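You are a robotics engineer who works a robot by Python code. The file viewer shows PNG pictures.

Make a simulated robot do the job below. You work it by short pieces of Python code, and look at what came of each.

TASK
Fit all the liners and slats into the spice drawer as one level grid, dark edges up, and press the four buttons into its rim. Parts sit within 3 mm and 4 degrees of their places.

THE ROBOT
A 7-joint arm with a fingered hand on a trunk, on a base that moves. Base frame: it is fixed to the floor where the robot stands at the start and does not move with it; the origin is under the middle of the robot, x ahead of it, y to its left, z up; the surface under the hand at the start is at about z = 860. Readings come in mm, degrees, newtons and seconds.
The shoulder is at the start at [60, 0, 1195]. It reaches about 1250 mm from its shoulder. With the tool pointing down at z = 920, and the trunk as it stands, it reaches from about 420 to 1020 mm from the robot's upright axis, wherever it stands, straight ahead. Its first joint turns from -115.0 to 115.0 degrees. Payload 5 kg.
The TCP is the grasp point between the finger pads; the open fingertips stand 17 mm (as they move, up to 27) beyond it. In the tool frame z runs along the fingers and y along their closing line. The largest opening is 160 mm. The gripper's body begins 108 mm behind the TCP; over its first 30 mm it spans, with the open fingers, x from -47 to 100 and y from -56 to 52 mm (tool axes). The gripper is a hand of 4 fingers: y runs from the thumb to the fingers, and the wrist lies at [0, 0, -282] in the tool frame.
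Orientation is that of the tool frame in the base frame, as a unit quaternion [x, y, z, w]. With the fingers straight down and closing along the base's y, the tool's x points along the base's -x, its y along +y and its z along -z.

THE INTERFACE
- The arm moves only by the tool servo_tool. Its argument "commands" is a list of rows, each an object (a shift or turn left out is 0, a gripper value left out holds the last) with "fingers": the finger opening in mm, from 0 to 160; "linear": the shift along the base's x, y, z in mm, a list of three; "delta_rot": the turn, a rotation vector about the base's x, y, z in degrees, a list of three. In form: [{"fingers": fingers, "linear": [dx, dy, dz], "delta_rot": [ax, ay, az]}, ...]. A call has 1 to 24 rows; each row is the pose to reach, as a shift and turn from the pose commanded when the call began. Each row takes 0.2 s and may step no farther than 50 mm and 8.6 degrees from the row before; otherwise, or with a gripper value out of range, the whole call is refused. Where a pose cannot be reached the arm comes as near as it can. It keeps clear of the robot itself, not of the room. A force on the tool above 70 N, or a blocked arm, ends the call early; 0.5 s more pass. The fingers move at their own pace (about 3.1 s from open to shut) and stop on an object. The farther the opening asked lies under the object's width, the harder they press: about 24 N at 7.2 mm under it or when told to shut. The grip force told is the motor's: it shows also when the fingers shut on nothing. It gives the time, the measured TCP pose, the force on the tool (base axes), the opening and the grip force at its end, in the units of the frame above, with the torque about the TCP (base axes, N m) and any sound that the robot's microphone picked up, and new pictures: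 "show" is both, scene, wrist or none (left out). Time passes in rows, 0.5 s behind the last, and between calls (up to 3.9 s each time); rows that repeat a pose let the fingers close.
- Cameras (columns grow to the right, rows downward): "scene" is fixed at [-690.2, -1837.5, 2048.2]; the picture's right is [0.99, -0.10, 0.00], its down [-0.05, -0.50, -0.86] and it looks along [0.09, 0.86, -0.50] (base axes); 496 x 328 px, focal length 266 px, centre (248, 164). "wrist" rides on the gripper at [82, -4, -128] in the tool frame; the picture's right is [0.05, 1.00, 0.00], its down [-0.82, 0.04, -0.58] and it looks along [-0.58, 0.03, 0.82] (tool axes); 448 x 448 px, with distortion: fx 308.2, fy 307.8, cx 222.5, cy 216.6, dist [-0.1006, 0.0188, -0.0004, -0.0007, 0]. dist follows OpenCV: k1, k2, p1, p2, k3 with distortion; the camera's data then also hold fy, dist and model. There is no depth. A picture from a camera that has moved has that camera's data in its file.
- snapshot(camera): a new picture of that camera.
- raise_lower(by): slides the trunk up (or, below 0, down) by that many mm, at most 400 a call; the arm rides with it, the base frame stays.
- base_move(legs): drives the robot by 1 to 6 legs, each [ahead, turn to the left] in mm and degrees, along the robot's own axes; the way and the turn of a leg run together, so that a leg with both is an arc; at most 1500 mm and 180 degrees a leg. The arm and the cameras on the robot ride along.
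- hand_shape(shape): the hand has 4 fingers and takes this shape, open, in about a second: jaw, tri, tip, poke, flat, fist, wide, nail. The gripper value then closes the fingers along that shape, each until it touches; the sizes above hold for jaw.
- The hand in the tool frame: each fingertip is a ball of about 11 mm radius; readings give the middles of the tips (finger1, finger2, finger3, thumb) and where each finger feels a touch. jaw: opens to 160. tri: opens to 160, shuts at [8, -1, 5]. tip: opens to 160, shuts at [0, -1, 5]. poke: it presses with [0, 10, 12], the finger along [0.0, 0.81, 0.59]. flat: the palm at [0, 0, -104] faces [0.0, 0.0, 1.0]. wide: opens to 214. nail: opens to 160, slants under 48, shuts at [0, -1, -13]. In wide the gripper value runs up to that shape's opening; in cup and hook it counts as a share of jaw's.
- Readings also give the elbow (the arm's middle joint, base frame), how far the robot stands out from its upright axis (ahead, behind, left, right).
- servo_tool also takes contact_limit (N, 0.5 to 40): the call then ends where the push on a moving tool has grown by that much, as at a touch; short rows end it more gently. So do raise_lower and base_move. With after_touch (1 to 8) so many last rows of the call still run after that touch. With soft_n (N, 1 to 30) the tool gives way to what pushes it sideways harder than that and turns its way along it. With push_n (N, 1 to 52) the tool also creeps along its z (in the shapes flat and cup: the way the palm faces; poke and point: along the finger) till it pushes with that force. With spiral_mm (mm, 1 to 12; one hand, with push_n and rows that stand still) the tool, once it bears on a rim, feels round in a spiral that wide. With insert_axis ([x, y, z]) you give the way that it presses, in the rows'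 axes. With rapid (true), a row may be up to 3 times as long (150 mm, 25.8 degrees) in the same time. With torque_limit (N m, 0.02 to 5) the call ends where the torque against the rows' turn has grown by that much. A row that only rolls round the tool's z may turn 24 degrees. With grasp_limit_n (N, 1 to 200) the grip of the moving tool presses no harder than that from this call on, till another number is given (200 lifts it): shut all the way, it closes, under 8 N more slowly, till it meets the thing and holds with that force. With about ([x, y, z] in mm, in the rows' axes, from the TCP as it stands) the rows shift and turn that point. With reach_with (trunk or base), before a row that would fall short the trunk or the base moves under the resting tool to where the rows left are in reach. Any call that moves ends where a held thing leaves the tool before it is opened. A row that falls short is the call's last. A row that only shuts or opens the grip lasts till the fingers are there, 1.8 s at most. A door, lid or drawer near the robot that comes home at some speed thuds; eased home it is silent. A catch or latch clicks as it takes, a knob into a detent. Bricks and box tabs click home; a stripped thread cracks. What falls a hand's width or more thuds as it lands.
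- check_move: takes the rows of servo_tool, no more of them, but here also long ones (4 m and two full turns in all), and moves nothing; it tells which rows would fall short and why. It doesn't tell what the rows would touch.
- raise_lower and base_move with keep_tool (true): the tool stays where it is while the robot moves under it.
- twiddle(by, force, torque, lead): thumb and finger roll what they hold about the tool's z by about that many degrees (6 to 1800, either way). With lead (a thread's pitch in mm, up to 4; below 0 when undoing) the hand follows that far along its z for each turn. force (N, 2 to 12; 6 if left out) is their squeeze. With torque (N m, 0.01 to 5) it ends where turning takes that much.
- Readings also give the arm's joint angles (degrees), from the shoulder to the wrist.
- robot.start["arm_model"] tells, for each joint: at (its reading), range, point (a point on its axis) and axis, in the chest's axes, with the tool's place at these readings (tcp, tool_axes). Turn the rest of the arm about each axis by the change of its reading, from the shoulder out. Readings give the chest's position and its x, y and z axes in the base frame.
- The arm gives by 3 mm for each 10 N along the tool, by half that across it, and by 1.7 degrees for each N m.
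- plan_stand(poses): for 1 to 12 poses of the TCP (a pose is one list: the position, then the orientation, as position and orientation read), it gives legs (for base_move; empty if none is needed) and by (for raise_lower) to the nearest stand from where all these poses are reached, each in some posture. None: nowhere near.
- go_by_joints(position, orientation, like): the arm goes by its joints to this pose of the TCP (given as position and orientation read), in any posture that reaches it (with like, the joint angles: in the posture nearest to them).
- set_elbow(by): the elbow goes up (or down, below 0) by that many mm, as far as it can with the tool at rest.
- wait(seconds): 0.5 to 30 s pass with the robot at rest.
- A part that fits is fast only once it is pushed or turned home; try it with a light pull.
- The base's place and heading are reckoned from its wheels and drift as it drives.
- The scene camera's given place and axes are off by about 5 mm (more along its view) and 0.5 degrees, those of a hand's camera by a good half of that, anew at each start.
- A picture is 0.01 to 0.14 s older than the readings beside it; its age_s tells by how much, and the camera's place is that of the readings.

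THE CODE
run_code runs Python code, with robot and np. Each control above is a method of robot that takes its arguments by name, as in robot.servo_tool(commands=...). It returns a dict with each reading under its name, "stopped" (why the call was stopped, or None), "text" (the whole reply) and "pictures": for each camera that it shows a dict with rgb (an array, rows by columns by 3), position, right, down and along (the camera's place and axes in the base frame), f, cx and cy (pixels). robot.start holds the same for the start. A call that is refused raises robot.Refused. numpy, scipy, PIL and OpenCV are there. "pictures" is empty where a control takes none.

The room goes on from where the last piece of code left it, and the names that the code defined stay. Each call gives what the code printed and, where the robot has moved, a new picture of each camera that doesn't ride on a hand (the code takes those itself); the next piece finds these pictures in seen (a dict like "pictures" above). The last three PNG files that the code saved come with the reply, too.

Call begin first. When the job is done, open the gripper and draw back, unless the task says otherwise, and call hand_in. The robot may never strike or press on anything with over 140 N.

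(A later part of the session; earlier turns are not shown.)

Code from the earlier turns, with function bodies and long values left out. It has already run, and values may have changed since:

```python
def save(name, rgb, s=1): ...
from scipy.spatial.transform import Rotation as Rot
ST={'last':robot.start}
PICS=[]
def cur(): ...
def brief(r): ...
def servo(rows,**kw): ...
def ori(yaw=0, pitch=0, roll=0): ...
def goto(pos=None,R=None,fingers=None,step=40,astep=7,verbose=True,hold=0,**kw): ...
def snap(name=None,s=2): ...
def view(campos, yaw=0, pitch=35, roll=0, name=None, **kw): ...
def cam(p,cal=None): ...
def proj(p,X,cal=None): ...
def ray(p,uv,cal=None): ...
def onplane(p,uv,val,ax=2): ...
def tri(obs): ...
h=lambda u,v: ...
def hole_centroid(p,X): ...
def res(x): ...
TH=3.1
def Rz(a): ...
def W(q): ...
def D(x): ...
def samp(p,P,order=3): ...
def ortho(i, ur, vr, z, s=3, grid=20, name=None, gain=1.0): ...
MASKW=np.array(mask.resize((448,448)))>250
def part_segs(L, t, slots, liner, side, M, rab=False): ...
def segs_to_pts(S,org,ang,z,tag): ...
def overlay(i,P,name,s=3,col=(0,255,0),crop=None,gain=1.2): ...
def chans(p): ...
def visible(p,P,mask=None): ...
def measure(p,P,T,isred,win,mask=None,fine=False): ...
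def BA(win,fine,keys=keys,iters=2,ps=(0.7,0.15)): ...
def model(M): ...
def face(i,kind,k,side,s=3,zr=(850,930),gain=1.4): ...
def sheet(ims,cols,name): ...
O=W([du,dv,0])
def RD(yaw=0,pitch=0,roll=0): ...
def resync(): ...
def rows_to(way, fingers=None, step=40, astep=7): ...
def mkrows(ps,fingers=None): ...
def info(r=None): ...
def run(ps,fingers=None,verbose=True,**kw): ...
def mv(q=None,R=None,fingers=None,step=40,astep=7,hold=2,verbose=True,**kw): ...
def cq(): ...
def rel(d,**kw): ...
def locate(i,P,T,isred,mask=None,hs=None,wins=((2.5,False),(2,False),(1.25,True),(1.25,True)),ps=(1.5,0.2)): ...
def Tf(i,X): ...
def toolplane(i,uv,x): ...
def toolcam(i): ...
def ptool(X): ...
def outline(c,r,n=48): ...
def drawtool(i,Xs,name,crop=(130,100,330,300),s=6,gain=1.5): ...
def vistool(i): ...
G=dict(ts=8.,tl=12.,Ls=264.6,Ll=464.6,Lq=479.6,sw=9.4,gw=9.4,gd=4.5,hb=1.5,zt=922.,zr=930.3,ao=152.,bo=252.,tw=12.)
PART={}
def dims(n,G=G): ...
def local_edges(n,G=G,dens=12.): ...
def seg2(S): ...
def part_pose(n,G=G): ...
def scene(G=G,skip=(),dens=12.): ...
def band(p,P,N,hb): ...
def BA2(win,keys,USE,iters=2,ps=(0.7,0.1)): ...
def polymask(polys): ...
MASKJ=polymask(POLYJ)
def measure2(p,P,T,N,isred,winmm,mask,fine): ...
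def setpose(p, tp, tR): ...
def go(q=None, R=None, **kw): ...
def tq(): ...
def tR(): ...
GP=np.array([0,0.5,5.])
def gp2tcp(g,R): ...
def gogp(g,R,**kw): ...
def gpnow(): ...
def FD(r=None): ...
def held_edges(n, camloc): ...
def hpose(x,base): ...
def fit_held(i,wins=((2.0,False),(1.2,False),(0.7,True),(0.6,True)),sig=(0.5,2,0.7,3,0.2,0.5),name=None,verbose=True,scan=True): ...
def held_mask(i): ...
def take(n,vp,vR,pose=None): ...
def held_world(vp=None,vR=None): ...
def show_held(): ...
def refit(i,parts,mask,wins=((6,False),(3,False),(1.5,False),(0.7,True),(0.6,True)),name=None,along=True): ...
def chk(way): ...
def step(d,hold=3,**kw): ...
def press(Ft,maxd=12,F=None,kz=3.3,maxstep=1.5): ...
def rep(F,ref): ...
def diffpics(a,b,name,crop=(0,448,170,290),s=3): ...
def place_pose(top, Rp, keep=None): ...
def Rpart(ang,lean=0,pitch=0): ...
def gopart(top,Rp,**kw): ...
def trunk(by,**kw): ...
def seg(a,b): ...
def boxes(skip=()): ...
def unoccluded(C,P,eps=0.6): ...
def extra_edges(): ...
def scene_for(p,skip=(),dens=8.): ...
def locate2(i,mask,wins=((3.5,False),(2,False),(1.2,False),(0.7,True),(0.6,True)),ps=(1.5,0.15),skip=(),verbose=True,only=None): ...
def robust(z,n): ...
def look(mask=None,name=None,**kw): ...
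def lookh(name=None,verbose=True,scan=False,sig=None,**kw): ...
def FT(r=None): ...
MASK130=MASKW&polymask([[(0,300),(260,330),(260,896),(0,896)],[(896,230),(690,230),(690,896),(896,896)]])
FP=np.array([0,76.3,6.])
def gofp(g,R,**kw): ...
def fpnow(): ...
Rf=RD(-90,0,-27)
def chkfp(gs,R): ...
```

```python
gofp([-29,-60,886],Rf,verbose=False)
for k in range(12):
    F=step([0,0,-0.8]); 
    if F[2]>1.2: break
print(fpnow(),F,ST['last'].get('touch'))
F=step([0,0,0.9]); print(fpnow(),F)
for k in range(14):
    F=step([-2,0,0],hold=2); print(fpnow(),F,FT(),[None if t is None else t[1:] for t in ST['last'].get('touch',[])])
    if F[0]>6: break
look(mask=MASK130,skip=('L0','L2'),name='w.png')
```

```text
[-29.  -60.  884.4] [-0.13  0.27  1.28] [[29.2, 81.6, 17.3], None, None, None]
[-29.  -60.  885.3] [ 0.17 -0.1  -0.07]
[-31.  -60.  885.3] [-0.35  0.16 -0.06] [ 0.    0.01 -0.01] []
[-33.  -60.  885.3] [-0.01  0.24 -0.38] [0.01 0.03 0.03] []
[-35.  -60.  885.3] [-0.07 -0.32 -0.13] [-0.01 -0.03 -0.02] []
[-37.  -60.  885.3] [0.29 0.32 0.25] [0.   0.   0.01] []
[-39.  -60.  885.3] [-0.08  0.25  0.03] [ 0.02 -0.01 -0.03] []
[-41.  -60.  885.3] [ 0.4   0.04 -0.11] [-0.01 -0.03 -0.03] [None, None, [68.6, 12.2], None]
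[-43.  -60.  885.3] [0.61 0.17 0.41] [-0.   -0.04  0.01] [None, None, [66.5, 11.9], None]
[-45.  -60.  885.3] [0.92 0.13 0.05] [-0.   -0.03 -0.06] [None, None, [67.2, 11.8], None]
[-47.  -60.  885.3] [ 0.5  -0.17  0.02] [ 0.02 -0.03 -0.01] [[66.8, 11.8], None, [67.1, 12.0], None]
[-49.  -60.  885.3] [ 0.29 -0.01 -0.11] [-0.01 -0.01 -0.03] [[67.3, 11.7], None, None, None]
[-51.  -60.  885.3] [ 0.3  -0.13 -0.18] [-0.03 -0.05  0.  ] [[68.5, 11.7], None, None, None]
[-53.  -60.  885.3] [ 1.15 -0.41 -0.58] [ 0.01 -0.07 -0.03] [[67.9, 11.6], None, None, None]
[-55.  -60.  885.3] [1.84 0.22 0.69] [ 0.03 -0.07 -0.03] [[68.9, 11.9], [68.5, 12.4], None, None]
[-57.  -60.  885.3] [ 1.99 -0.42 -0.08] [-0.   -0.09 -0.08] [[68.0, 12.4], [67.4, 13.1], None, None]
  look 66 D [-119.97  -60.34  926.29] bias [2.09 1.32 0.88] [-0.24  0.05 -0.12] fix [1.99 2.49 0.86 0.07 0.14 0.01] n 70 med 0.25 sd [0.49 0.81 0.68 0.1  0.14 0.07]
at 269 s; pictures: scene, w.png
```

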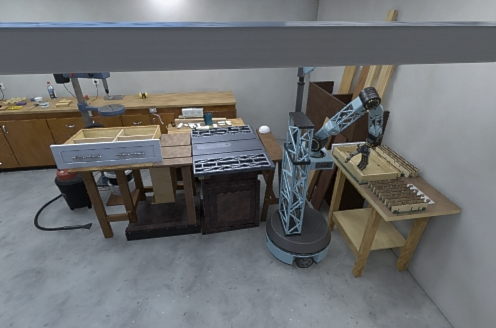

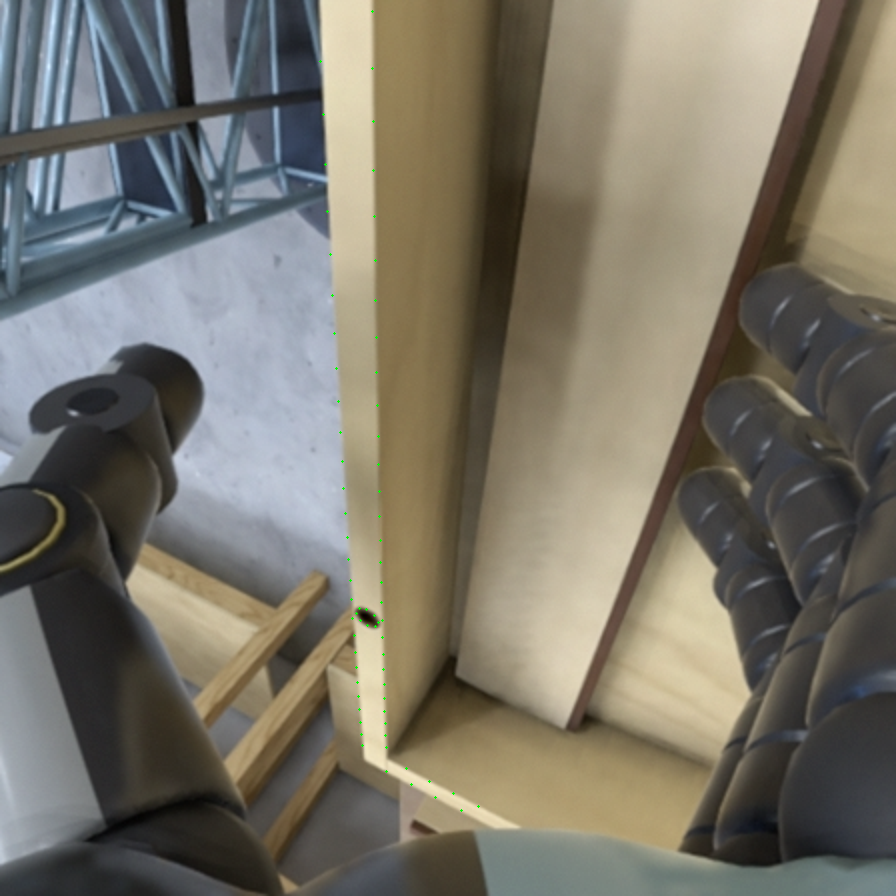

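```python
ST['bias']=(W([0.8,1.0,0])-O,ST['bias'][1])
rel([9,0,0.5],hold=0,verbose=False); rel([0,85,0],hold=1,verbose=False)
look(mask=MASK130,skip=('L0','L2'),name='w2.png'); print(fpnow())
for k in range(12):
    F=step([0,0,-0.6]); 
    if F[2]>1.0: break
print(fpnow(),F); F=step([0,0,0.8]); print(fpnow(),F)
for k in range(20):
    F=step([-1.5,0,0],hold=2); print(fpnow(),F,FT(),[None if t is None else t[1:] for t in ST['last'].get('touch',[])])
    if F[0]>5: break
b=ST['bias']; look(mask=MASK130,skip=('L0','L2'),name='w.png'); ST['bias']=b
```

```text
look 67 D [-110.97   27.14  927.09] bias [2.09 3.81 1.18] [-0.34  0.3  -0.03] fix [ 2.03  4.03  0.07  0.07  0.12 -0.03] n 79 med 0.13 sd [0.51 1.25 0.7  0.1  0.14 0.08]
[-45.63  27.08 887.23]
[-45.63  27.08 884.83] [ 0.56 -0.25  1.85]
[-45.63  27.08 885.63] [0.41 0.22 1.99]
[-47.13  27.08 885.63] [ 0.19 -0.1   0.54] [ 0.02 -0.03  0.  ] []
[-48.63  27.08 885.63] [ 0.02 -0.08  0.33] [-0.   -0.02  0.01] []
[-50.13  27.08 885.63] [ 0.57 -0.35  1.08] [-0.02 -0.11  0.05] [None, None, [81.3, 17.2], None]
[-51.63  27.08 885.63] [0.53 0.5  2.99] [-0.03 -0.25  0.05] [None, None, [80.9, 16.5], None]
[-53.13  27.08 885.63] [1.13 0.14 1.19] [ 0.04 -0.19  0.02] [[73.2, 13.0], [79.7, 15.7], None, None]
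[-54.63  27.08 885.63] [2.8  0.59 2.32] [ 0.05 -0.26 -0.02] [[73.3, 12.9], [76.9, 14.8], None, None]
[-56.13  27.08 885.63] [0.63 0.03 0.72] [-0.02 -0.07  0.  ] [None, None, [80.9, 16.4], None]
[-57.63  27.08 885.63] [ 0.64 -0.02  0.59] [ 0.02 -0.06 -0.02] [[67.0, 11.3], [80.4, 16.4], None, None]
[-59.13  27.08 885.63] [0.75 0.28 0.26] [-0.02 -0.03 -0.01] [[74.5, 14.2], None, None, None]
[-60.63  27.08 885.63] [ 0.47  0.21 -0.54] [ 0.02 -0.03 -0.01] []
[-62.13  27.08 885.63] [1.08 0.44 0.33] [-0.   -0.04 -0.02] [None, None, [66.5, 10.5], None]
[-63.63  27.08 885.63] [0.21 0.27 0.46] [-0.02 -0.04  0.01] [[82.1, 17.0], None, None, None]
[-65.13  27.08 885.63] [0.62 0.11 0.14] [-0.01 -0.02  0.02] [None, [66.5, 11.3], [67.5, 11.2], None]
[-66.63  27.08 885.63] [0.46 0.22 0.31] [-0.02 -0.05  0.  ] [[79.2, 17.1], None, [66.8, 11.4], None]
[-68.13  27.08 885.63] [2.34 0.31 0.43] [ 0.01 -0.07  0.01] [[68.6, 12.2], [67.7, 10.5], [68.3, 11.0], None]
[-69.63  27.08 885.63] [ 3.8  -0.37  0.37] [-0.05 -0.18  0.  ] [[67.8, 10.8], [68.6, 11.2], [68.4, 10.8], None]
[-71.13  27.08 885.63] [ 6.03 -0.68 -0.52] [ 0.03 -0.22  0.03] [[69.2, 10.5], [69.1, 10.7], [67.6, 11.0], None]
  look 68 D [-134.55   26.15  925.84] bias [4.01 2.82 1.53] [-0.09 -0.15 -0.1 ] fix [ 2.05  5.16  1.51  0.1   0.18 -0.07] n 72 med 0.13 sd [0.41 1.24 0.69 0.11 0.14 0.06]
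at 290 s; pictures: scene, w2.png, w.png
```

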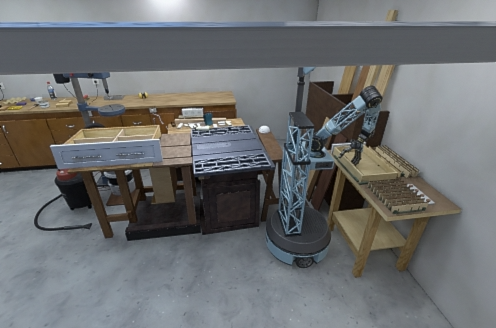

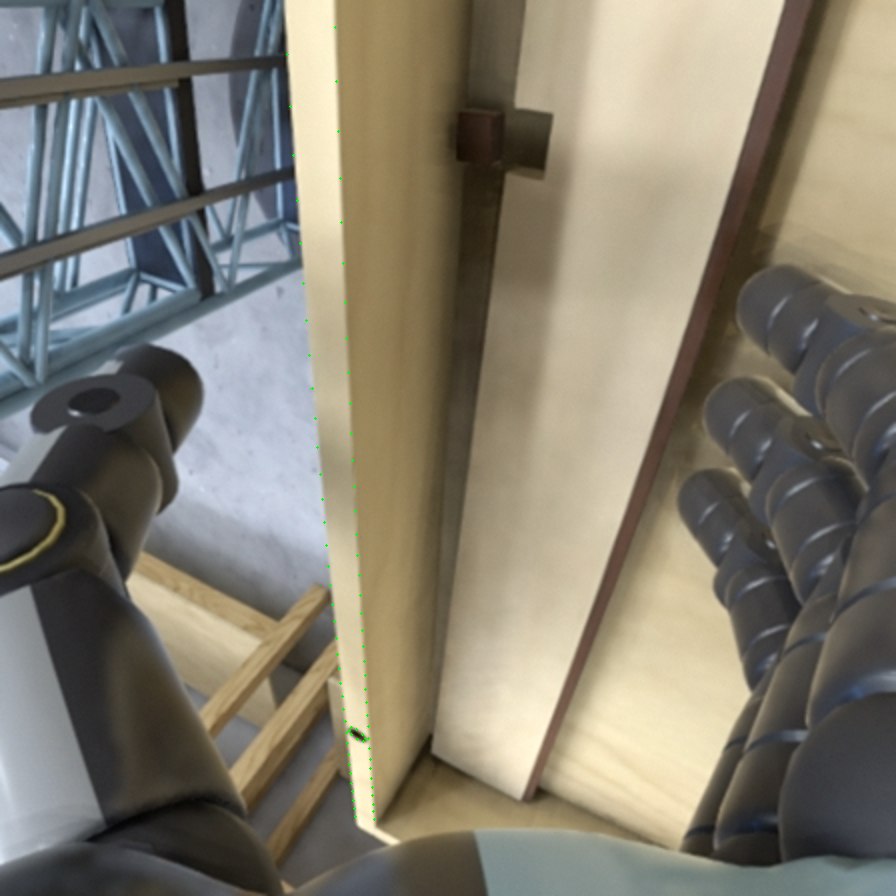

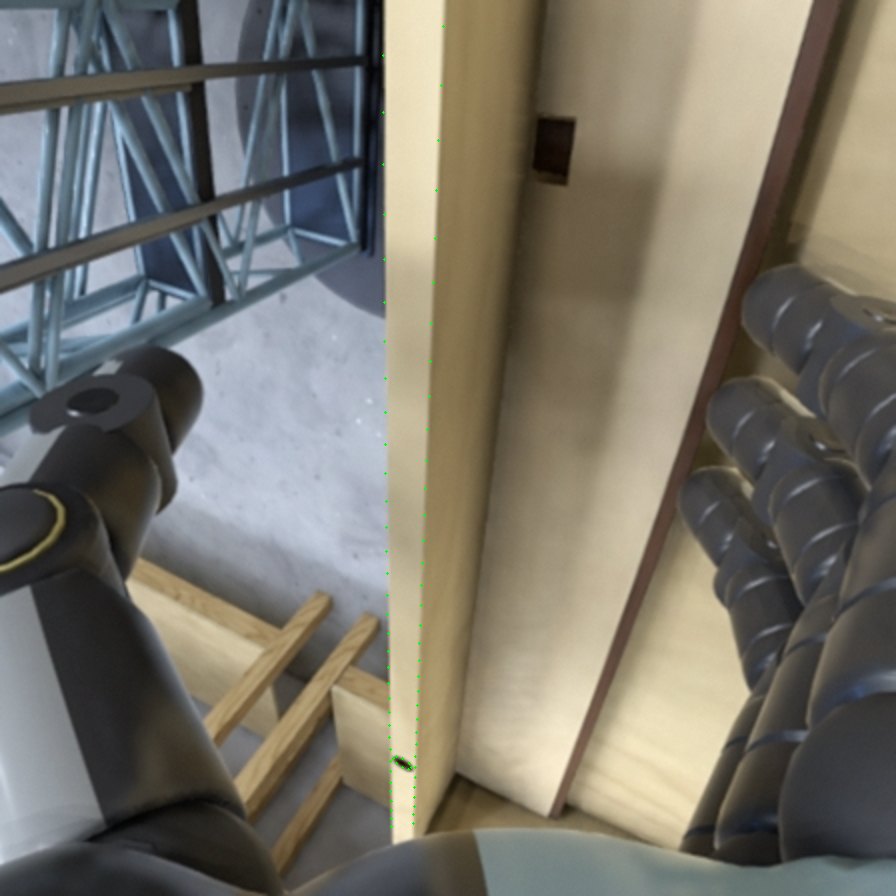

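```python
piv=np.array([-134.,877.]); f0=fpnow(); ST['arc']=dict(r=np.hypot(f0[0]-piv[0],f0[2]-piv[1]),a=np.degrees(np.arctan2(f0[2]-piv[1],f0[0]-piv[0])),v=f0[1])
def arc(to,da=2.5,Ft=6):
    A=ST['arc']
    while A['a']<to-0.1:
        A['a']+=da
        for k in range(3):
            c,s=np.cos(np.radians(A['a'])),np.sin(np.radians(A['a']))
            gofp([piv[0]+A['r']*c,A['v'],piv[1]+A['r']*s],Rf,verbose=False,hold=2); F=FD()
            Fr=F[0]*c+F[2]*s; Ftan=-F[0]*s+F[2]*c
            A['r']+=np.clip((Fr-Ft)/3.5,-1.0,1.5)
            if abs(Fr-Ft)<2.5: break
        print('a %.1f r %.1f Fr %.1f Ft %.1f'%(A['a'],A['r'],Fr,Ftan),[None if t is None else t[1:] for t in ST['last'].get('touch',[])])
        if Fr<1 or Fr>14: break
arc(28); snap('w.png')
```

```text
a 10.3 r 63.6 Fr 6.4 Ft -2.0 [[69.1, 11.4], [68.9, 10.5], [69.1, 10.9], None]
a 12.8 r 60.7 Fr 2.3 Ft 3.3 [[75.3, 15.7], [75.4, 16.4], [75.1, 16.0], None]
a 15.3 r 58.1 Fr 3.6 Ft 5.6 [[78.4, 15.6], [78.8, 15.9], [79.1, 15.8], None]
a 17.8 r 56.0 Fr 5.1 Ft -0.6 [[81.2, 17.3], [81.0, 17.3], [81.4, 17.0], None]
a 20.3 r 56.1 Fr 6.3 Ft -3.3 [[82.1, 17.0], [82.0, 16.6], [82.0, 16.5], None]
a 22.8 r 56.8 Fr 8.4 Ft -4.4 [[82.1, 17.2], [81.6, 17.0], [81.8, 17.8], None]
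a 25.3 r 58.7 Fr 6.1 Ft -2.9 [None, [81.1, 16.4], [81.1, 17.2], None]
a 27.8 r 55.7 Fr -0.1 Ft -0.0 []
at 306 s; pictures: scene, w.png
```

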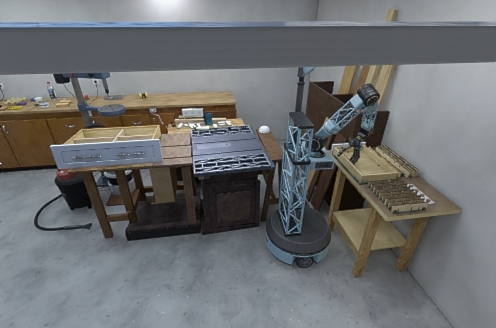

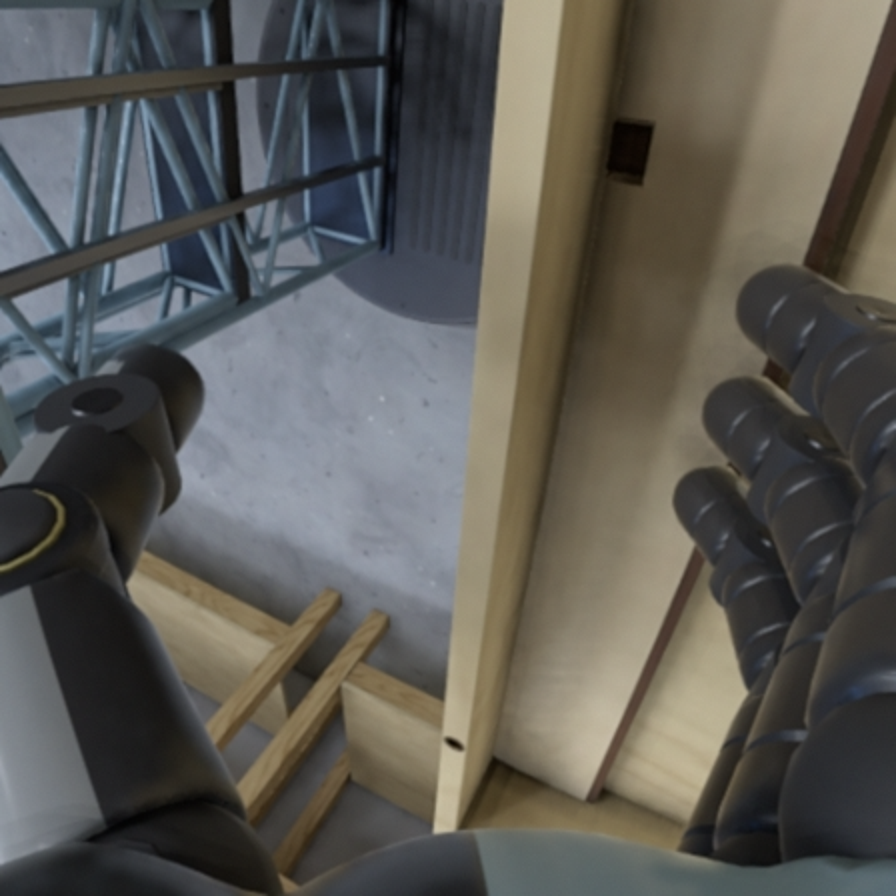

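```python
gofp([-50,27,915],Rf,verbose=False,hold=0)
Rf=RD(-90,0,-57)
print(chkfp([[-50,27,915],[-60,27,882],[-77,27,910],[-100,27,935]],Rf))
Rs=[RD(-90,0,a) for a in np.linspace(-27,-57,7)[1:]]
for Rr in Rs: gofp([-50,27,915],Rr,verbose=False,hold=0)
gofp([-55,27,892],Rf)
look(mask=MASK130,skip=('L0','L2'),name='w.png'); print(fpnow(),ST['last']['joint angles'],ST['last']['elbow'],ST['last']['stands out'])
save('s.png',robot.snapshot(camera='scene')['pictures']['scene']['rgb'][60:200,310:430],7)
```

```text
every row is in reach
fingertips at the last pose, as now bent (base frame): [[412.0, 102.0, 935.0], [415.0, 72.0, 936.0], [416.0, 42.0, 936.0], [333.0, 68.0, 1065.0]]
t312 D [-93.01  20.79 959.4 ] err [ 0.61 -2.4   1.32] [-0.03  0.05 -0.17] F [-0.22 -0.12 -0.4 ] T [-0.01 -0.02  0.04] w 129.1 g 0.0 
  look 70 D [-89.66  25.21 959.96] bias [3.95 2.01 1.88] [ 0.03  0.27 -0.16] fix [3.07 3.89 0.13 0.07 0.09 0.02] n 90 med 0.13 sd [0.83 1.16 0.68 0.07 0.13 0.1 ]
[-53.1   25.55 892.73] [29.5, 51.4, 48.7, 112.9, -16.6, 88.3, 32.7] [431.2, -171.4, 1430.6] [723.0, 310.0, 350.0, 350.0]
at 312 s; pictures: scene, w.png, s.png
```

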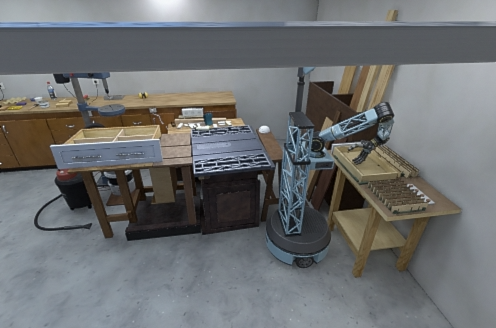

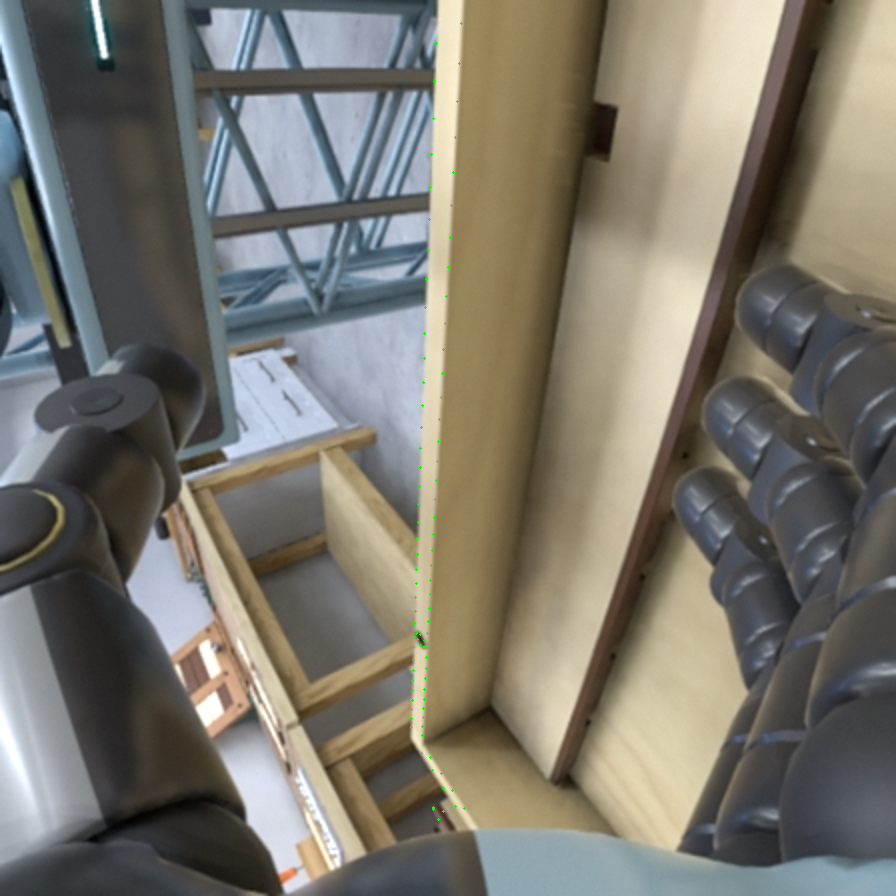

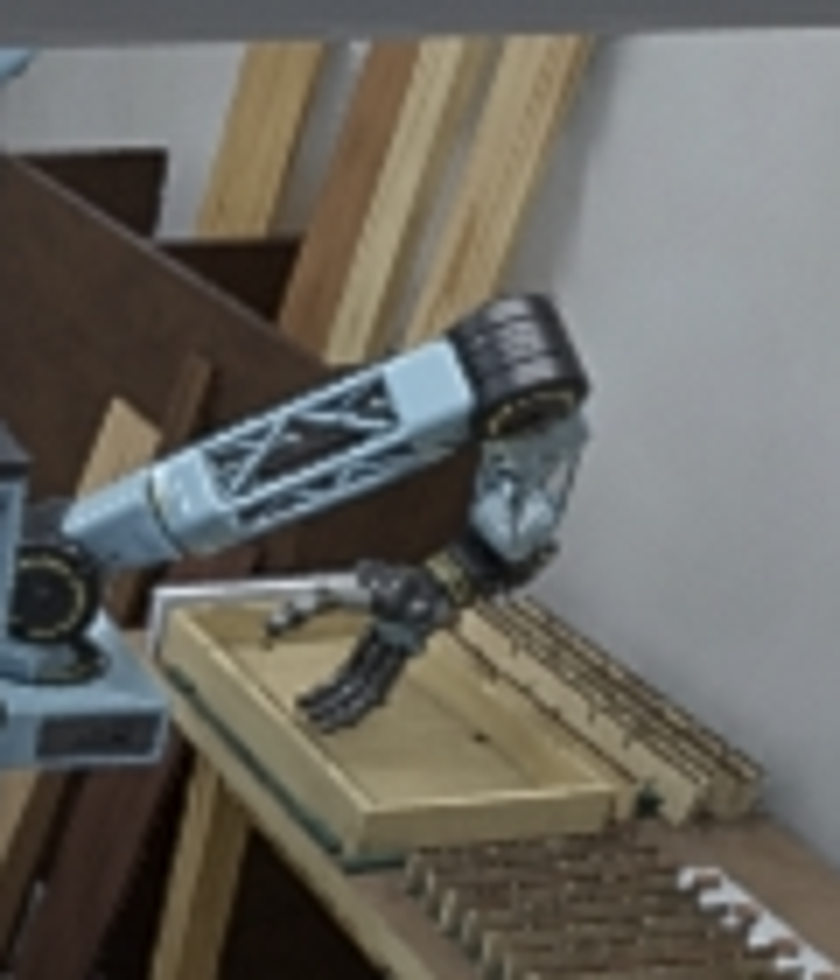

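```python
def touches(): return [None if t is None else t[1:] for t in ST['last'].get('touch',[])]
gofp([-58,26,886],Rf,verbose=False)
for k in range(14):
    F=step([0,0,-0.6]); 
    if F[2]>1.0: break
print(fpnow(),F,touches(),ST['last']['fingertips']); F=step([0,0,0.4]); print(fpnow(),F)
for k in range(20):
    F=step([-1.5,0,0],hold=2); print(fpnow(),F,touches())
    if F[0]>11: break
snap('w.png'); print(ST['last']['fingertips'])
```

```text
[-58.   26.  883.6] [-0.01 -0.09  2.2 ] [[80.6, 17.9], [80.8, 18.0], None, None] [[30.4, 74.8, 7.0], [0.3, 74.8, 6.9], [-29.5, 75.6, 6.8], [0.2, -79.1, 4.7]]
[-58.  26. 884.] [-0.76 -0.16  1.9 ]
[-59.5  26.  884. ] [ 0.57 -0.02  2.37] [[82.8, 16.8], [81.3, 17.3], None, None]
[-61.  26. 884.] [ 1.3  -0.33  3.38] [[81.1, 17.2], [80.6, 18.3], None, None]
[-62.5  26.  884. ] [ 1.27 -0.34  3.66] [[81.0, 16.9], None, [81.2, 18.6], None]
[-64.  26. 884.] [ 0.69 -0.39  1.92] [[80.8, 16.7], None, None, None]
[-65.5  26.  884. ] [1.54 0.79 4.27] [[80.0, 17.5], [79.5, 17.1], [78.5, 16.2], None]
[-67.  26. 884.] [2.69 1.12 3.14] [[79.7, 16.6], [70.1, 14.1], None, None]
[-68.5  26.  884. ] [ 4.09 -0.24  2.92] [[76.8, 15.6], [70.4, 13.4], [76.9, 15.7], None]
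[-70.  26. 884.] [5.22 0.63 2.49] [[75.7, 14.7], [70.9, 13.8], [71.5, 14.5], None]
[-71.5  26.  884. ] [7.78 0.9  1.29] [[74.1, 13.1], [72.3, 12.8], [70.9, 12.8], None]
[-73.  26. 884.] [10.41  1.15  1.43] [[73.5, 14.2], [70.2, 13.1], [70.7, 13.6], None]
[-74.5  26.  884. ] [11.96  0.56  2.53] [[70.5, 13.3], [72.6, 14.3], [70.4, 13.7], None]
[[30.2, 75.7, 6.8], [-0.6, 75.2, 7.0], [-30.3, 76.7, 4.7], [0.2, -79.1, 4.7]]
at 327 s; pictures: scene, w.png
```

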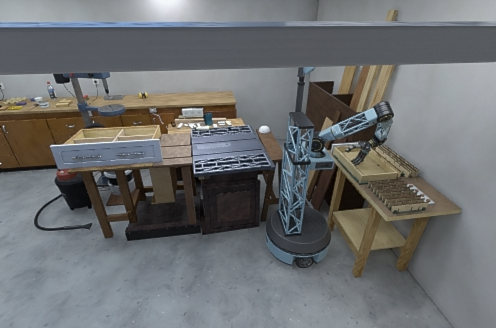

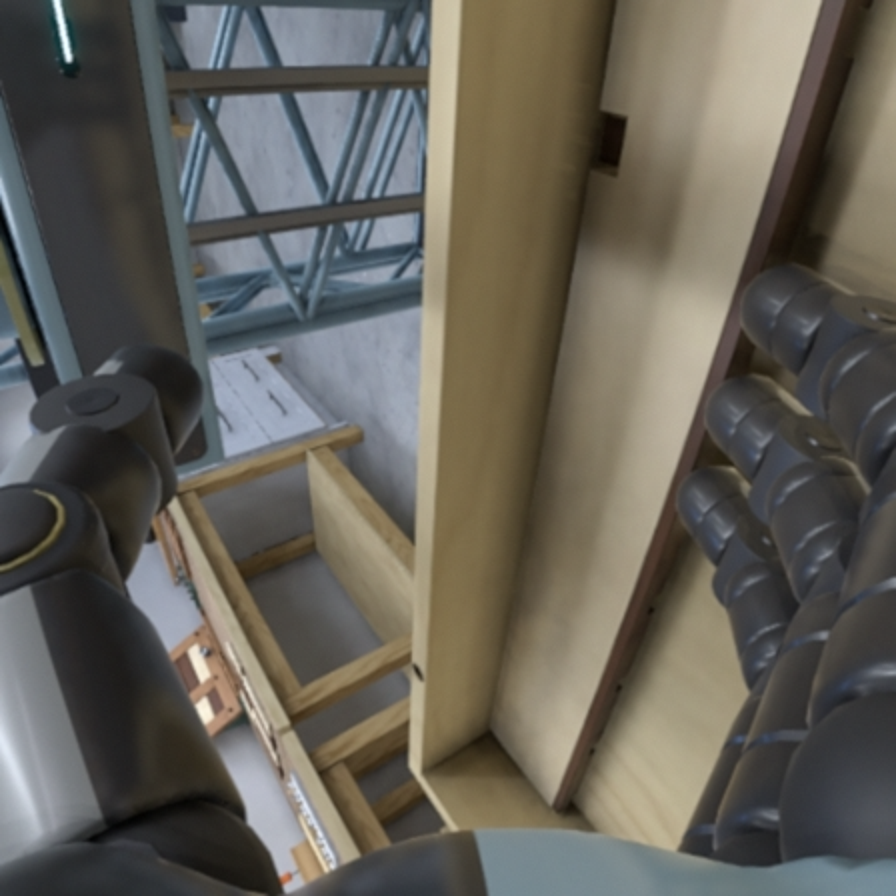

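```python
f0=fpnow(); Rn=f0[0]+137; s0=f0[2]-871.5
def arcpt(th,Rn,s=None):
    t=np.radians(th); c,sn=np.cos(t),np.sin(t)
    u0=max(-128-(9-8*sn)/c,-140+12*sn)
    if s is None: s=s0-10.5*t
    return np.array([u0+Rn*c-s*sn,f0[1],871.5+Rn*sn+s*c])
def fp_pose(g,R):
    bp,bR=ST['bias']; return (W(np.array(g,float)-R.apply(FP)@Rz(TH))-bp,bR.inv()*R)
ps=[fp_pose(arcpt(th,Rn),Rf) for th in [1.5,3,5,7.5,10,13,16,19,22,25,28,30,30]]
r=run(ps); print(fpnow(),r['contact_force'],touches()); snap('w.png')
```

```text
t330 D [-116.62   23.07  973.7 ] err [ 7.01 -0.92 -0.49] [-0.2  -1.78  0.16] F [11.69 -0.53  4.2 ] T [-0.04 -0.96  0.  ] w 129.6 g 0.0 
[-83.15  26.   908.81] [11.7, 0.1, 4.2] [[75.1, 15.1], [74.9, 15.0], [73.9, 15.2], None]
at 330 s; pictures: scene, w.png
```

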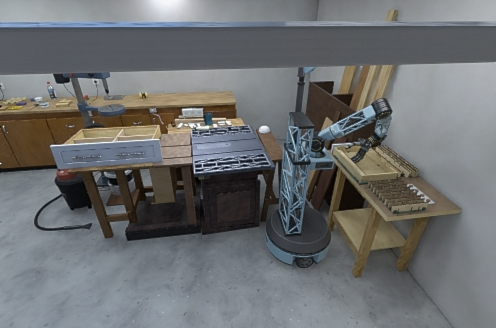

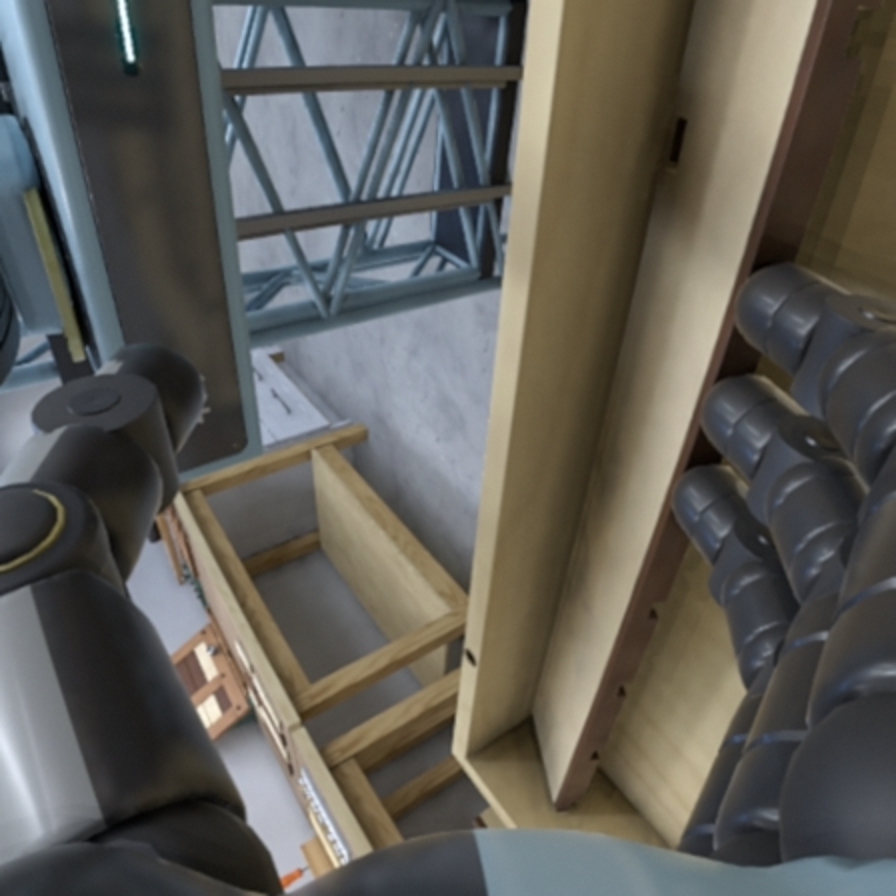

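```python
sc_=s0-10.5*np.radians(30); th=30; 
for tgt in (42,54,66):
    ths=np.linspace(th,tgt,5)[1:]; ps=[]
    for t_ in ths:
        Rn+=0.27; ps.append(fp_pose(arcpt(t_,Rn,sc_),RD(-90,0,max(-57,min(-27,-57+(t_-30))))))
    r=run(ps+[ps[-1]],verbose=False); th=tgt; F=FD(); c,s_=np.cos(np.radians(th)),np.sin(np.radians(th)); Fr=F[0]*c+F[2]*s_
    print(th,fpnow(),F,'Fr',Fr,touches(),r['stopped'])
    if Fr<4 or Fr>20: break
    Rn+=np.clip((Fr-10)/3,-1,1)
snap('w.png')
```

```text
42 [-89.41  26.   919.25] [11.46  0.88  7.3 ] Fr 13.40438991094286 [[75.9, 16.1], [75.4, 15.1], [75.5, 15.0], None] None
54 [-97.36  26.   928.74] [7.28 1.21 9.  ] Fr 11.557872641923865 [[75.1, 16.2], [73.6, 14.6], [74.6, 15.0], None] None
66 [-108.08   26.    935.79] [ 3.69 -0.2   6.6 ] Fr 7.532123397564476 [[77.7, 16.0], [76.9, 15.5], [76.5, 16.6], None] None
at 335 s; pictures: scene, w.png
```

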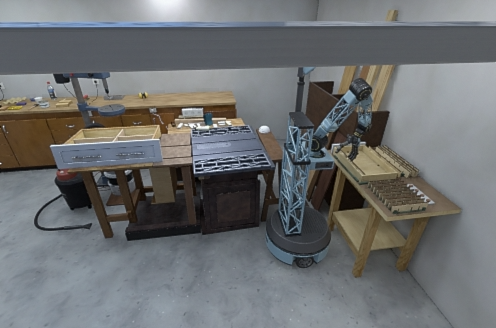

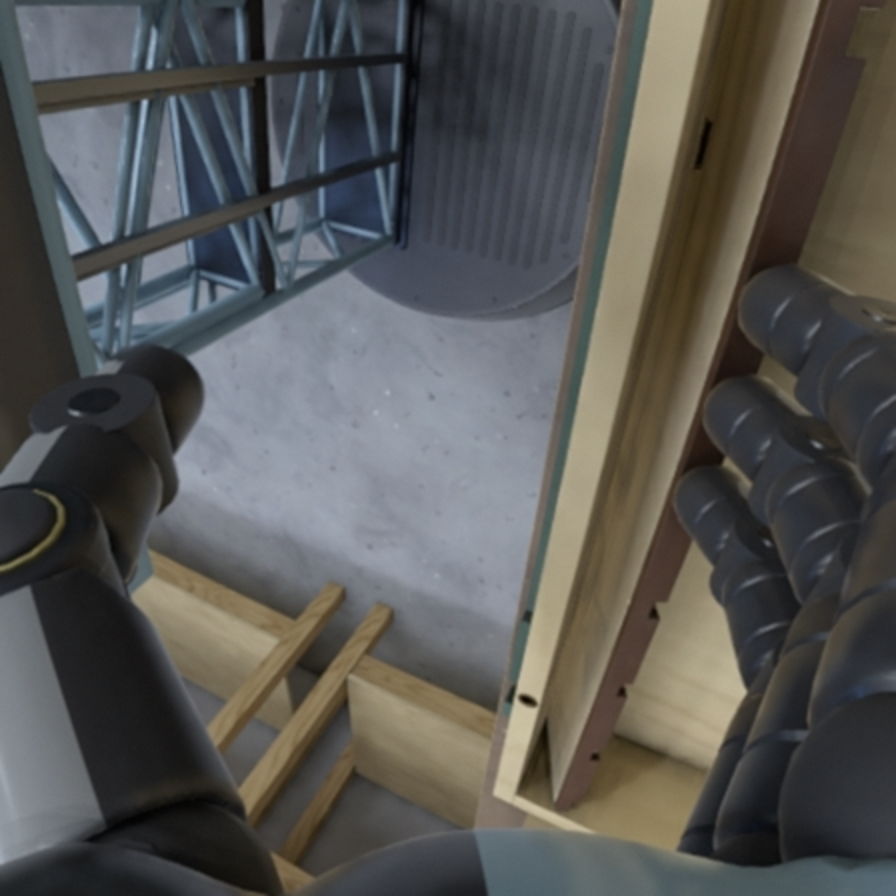

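```python
def arcpt2(th,Rn,s):
    t=np.radians(th); c,sn=np.cos(t),np.sin(t); u0=-140+12*sn
    return np.array([u0+Rn*c-s*sn,f0[1],871.5+Rn*sn+s*c])
print(arcpt2(66,Rn,sc_),fpnow())
print(chk([(arcpt2(90,Rn,5)-RD(-90,0,-20).apply(FP)@Rz(TH),RD(-90,0,-20))]))
for tgt in (74,82,90):
    ths=np.linspace(th,tgt,4)[1:]; ps=[]
    for t_ in ths:
        ro=-27+(t_-66)*7/24; s_=sc_-10.5*np.radians((t_-66)*17/24)
        ps.append(fp_pose(arcpt2(t_,Rn,s_),RD(-90,0,ro)))
    r=run(ps+[ps[-1]],verbose=False); th=tgt; F=FD(); c,s_=np.cos(np.radians(th)),np.sin(np.radians(th)); Fr=F[0]*c+F[2]*s_
    print(th,fpnow(),F,'Fr',Fr,touches(),r['stopped'])
    if Fr<2 or Fr>20: break
    Rn+=np.clip((Fr-7)/3,-1,1)
snap('w.png')
```

```text
[-108.41   26.    935.04] [-108.08   26.    935.79]
every row is in reach
fingertips at the last pose, as now bent (base frame): [[380.0, 99.0, 938.0], [381.0, 69.0, 938.0], [383.0, 39.0, 937.0], [238.0, 61.0, 991.0]]
74 [-115.89   26.    937.01] [ 4.19 -0.23 11.4 ] Fr 12.114366165175952 [[77.5, 15.9], [77.0, 15.9], [75.2, 15.9], None] None
82 [-123.61   26.    938.97] [ 0.86 -0.75  9.6 ] Fr 9.626377538998018 [[78.2, 16.0], [78.0, 14.7], [76.7, 15.2], None] None
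90 [-131.89   26.    939.81] [ 3.05 -1.07  9.6 ] Fr 9.6 [[80.3, 15.0], [80.6, 14.8], [81.4, 16.0], None] None
at 338 s; pictures: scene, w.png
```

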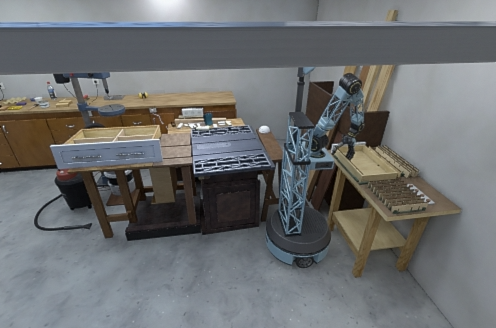

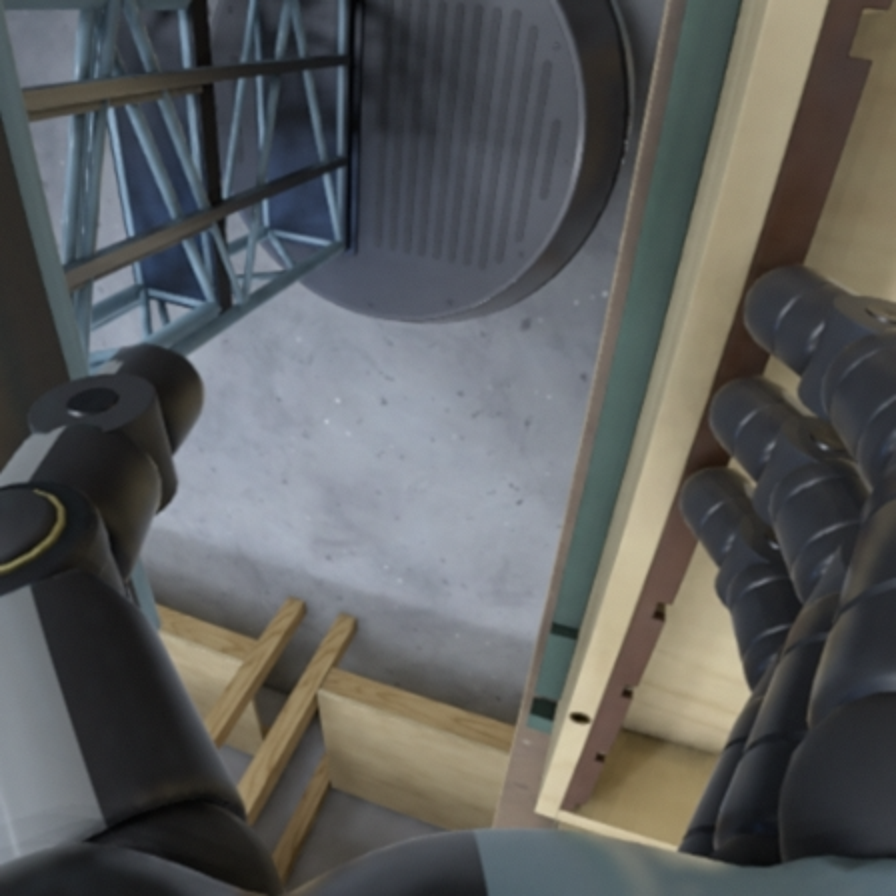

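```python
rel([0,0,8],step=3,hold=0,verbose=False); rel([10,0,30],step=20,hold=0,verbose=False)
PART['L1']['where']='drawer'; PART['L1']['pose']=(np.array([-134.,0,930.4]),Rz(90))
ST['fix']=PICS[63]['fix'].copy()
go([-60,0,1060],RD(-90,15,-12),hold=3)
look(mask=MASK130,skip=('L0','L2','L1'),wins=((5,False),(3,False),(2,False),(1.2,False),(0.7,True)))
refit(ST['pic'],['L1'],MASK130,wins=((2,False),(1.5,False),(0.7,True),(0.6,True)),name='w.png')
ortho(ST['pic'],(-160,-90),(-260,140),930.4,3.5,10,name='w2.png')
```

```text
t342 D [ -64.5    -3.89 1057.4 ] err [-0.55 -1.88 -0.72] [-0.16  0.22  0.02] F [ 0.59 -0.05  0.52] T [ 0.01 -0.    0.01] w 130.3 g 0.1 
  look 75 D [ -62.55   -2.44 1056.95] bias [ 1.4  -0.43 -1.16] [-0.32  0.38  0.05] fix [ 1.77  2.16 -0.2  -0.17 -0.03  0.06] n 148 med 0.13 sd [0.61 0.65 0.92 0.09 0.08 0.04]
  refit L1 [-133.9     0.15  930.4 ] ang 89.95 n 144 med 0.25
at 342 s; pictures: scene, w.png, w2.png
```

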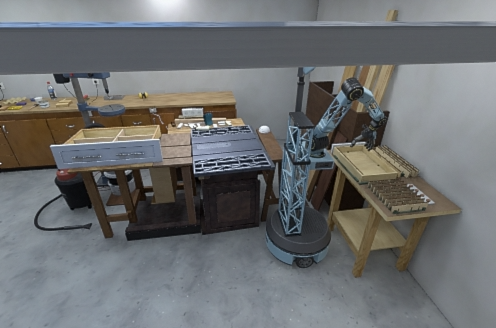

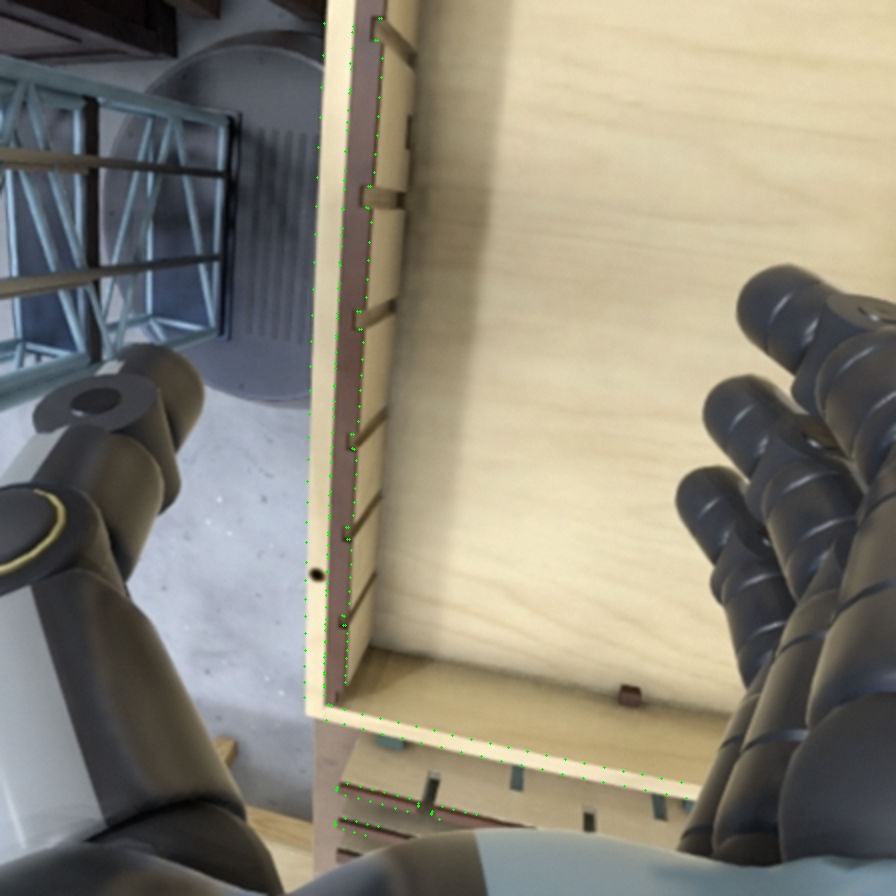

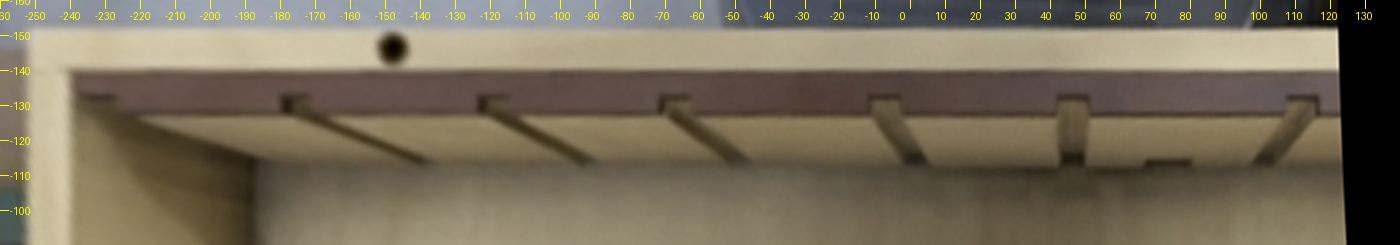

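```python
PART['L1']['pose']=(np.array([-134.,0,930.4]),Rz(90)); G['gd']=4.5
def hover(n,yaw,roll,w,skip=(),also=(),off=0,name=None):
    o,Rm=part_pose(n); R=RD(yaw,0,roll); sk=tuple(skip)+(n,)+tuple(also)
    g=o+Rm@[off,0,0]
    gogp(g+[0,0,70],R,fingers=w,hold=4,verbose=False)
    for k in range(6):
        if abs(ST['last']['grip_width']-w)<1.5: break
        mv(hold=3,verbose=False)
    look(skip=sk,wins=((5,False),(3,False),(2,False),(1.2,False),(0.7,True)))
    gogp(g+[0,0,20],R,verbose=False); look(skip=sk)
    refit(ST['pic'],[n]+list(also),MASKJ,wins=((6,False),(3,False),(1.5,False),(0.7,True),(0.6,True)),name=name)
    print(ST['last']['joint angles'],ST['last']['elbow'],ST['last']['stands out'])
    return R
go([150,0,1050],RD(-90,0,4),fingers=9,hold=8)
R=hover('L2',-90,8,9,also=('L0',),name='w.png')
```

```text
t345 D [ 147.93   -1.67 1049.3 ] err [-0.67 -2.1  -1.86] [ 0.13 -0.26 -0.04] F [0.17 0.11 0.05] T [ 0.03  0.03 -0.02] w 9.3 g 0.0 
  look 76 D [258.77 -14.68 998.12] bias [-0.9  -0.6  -1.73] [-0.2  -0.13 -0.04] fix [-0.23  1.08 -1.52 -0.17 -0.24  0.02] n 124 med 0.10 sd [0.43 0.27 0.15 0.06 0.1  0.03]
  look 77 D [262.39 -15.57 948.89] bias [ 0.42 -1.66 -1.53] [-0.38 -0.16 -0.14] fix [ 0.68  0.72 -1.   -0.15 -0.27  0.02] n 125 med 0.13 sd [0.32 0.23 0.2  0.06 0.09 0.04]
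  refit L2 [266.58 -13.27 923.81] ang -90.02 n 110 med 0.13
  refit L0 [196.65  -0.33 923.81] ang 89.95 n 54 med 0.25
[26.9, 43.5, 44.1, 99.2, -42.4, 46.2, 33.1] [398.6, -138.9, 1474.8] [842.0, 310.0, 350.0, 350.0]
at 348 s; pictures: scene, w.png
```

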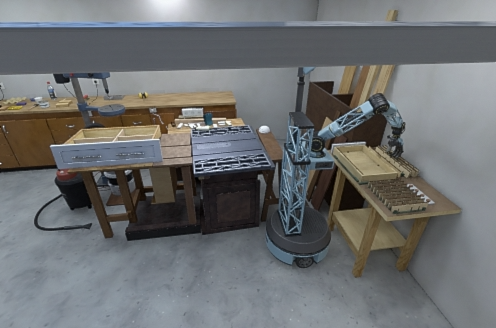

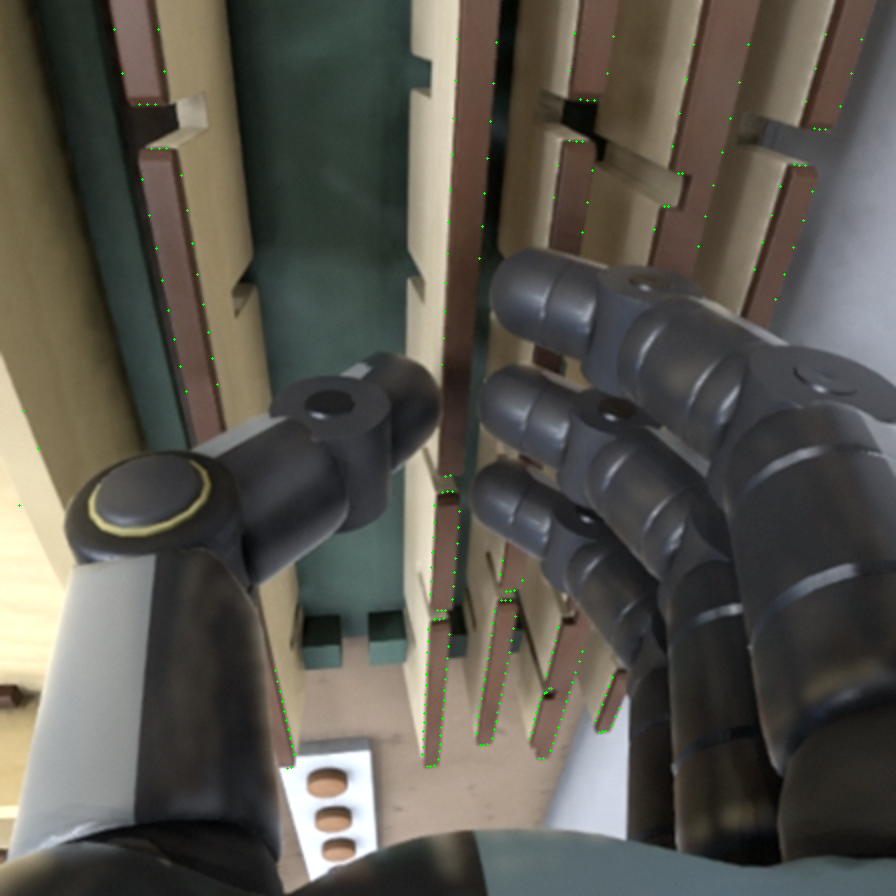

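```python
for uv in [(342,617),(369,612),(342,665),(369,663),(305,618),(405,611)]: print(D(onplane(PICS[77],h(*uv),881)))
def dig(n,R,shift,depth,Fmax=8,axis=None,off=0,n1=None,verbose=True):
    o,Rm=part_pose(n); g=o+Rm@[off,0,0]; ref=g.copy()
    gogp(g+[0,0,12],R,verbose=False); F=FD()
    def down(Ft,F):
        for k in range(25):
            d=gpnow()[2]-ref[2]+depth
            if F[2]>Ft-0.7 or d<0.3: break
            F=step([0,0,-min(2,d,max(0.5,(Ft-F[2])/3.3))],hold=2)
        return F
    F=down(2.5,F)
    if verbose: rep(F,ref)
    shift=np.array(shift,float); m=int(np.ceil(np.linalg.norm(shift)/1.3))
    for k in range(m):
        F=step(shift/m,hold=2); F=down(4,F)
        if verbose: rep(F,ref)
    F=down(Fmax,F); rep(F,ref)
    return F
F=dig('L2',R,[-8.6,0,0],6.5)
b=ST['bias']; look(name='w.png',skip=('L2','L3','L0')); print('GP true',D(ST['vis'][0])+ST['vis'][1].apply(GP)@Rz(TH)); ST['bias']=b
```

```text
[ 226.65 -173.94  881.  ]
[ 239.59 -171.71  881.  ]
[ 224.38 -213.17  881.  ]
[ 238.3 -213.4  881. ]
[ 209.29 -172.69  881.  ]
[ 256.86 -173.07  881.  ]
[-0.    0.    2.58] [-1.03 -0.31  1.81] 9.1 [(26.9, 10.5), (27.8, 9.4), (27.5, 9.6), None]
[-1.23  0.   -1.13] [-1.7 -0.2  3.4] 8.8 [(28.6, 6.5), (29.3, 6.9), (29.3, 6.4), None]
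[-2.46 -0.   -2.98] [-2.38 -0.73  4.27] 9.4 [(31.4, 6.1), (32.1, 6.3), (30.2, 5.8), None]
[-3.69 -0.   -4.52] [-1.97 -0.3   3.62] 9.5 [(32.5, 4.7), (32.0, 5.4), (30.9, 5.3), None]
[-4.91  0.   -5.57] [-3.28  0.74  4.63] 9.0 [(32.1, 5.1), (31.8, 5.3), (32.6, 4.9), None]
[-6.14 -0.   -5.57] [-2.52  0.09  4.37] 9.4 [(32.5, 3.9), (32.9, 3.6), (32.4, 3.7), None]
[-7.37  0.   -6.5 ] [-0.24 -0.29  1.23] 9.3 [None, (25.3, 3.3), (30.8, 3.2), None]
[-8.6 -0.  -6.5] [-0.48 -0.49  1.42] 9.0 [None, (34.3, 2.7), (28.4, 3.1), None]
[-8.6 -0.  -6.5] [-0.48 -0.49  1.42] 9.0 [None, (34.3, 2.7), (28.4, 3.1), None]
  look 78 D [257.48 -12.74 922.33] bias [ 1.11 -1.13 -1.39] [-0.14 -0.5  -0.26] fix [ 0.2   0.93 -1.77 -0.08 -0.25 -0.02] n 49 med 0.16 sd [0.4  0.27 0.54 0.08 0.14 0.07]
GP true [258.7  -12.72 917.46]
at 375 s; pictures: scene, w.png
```

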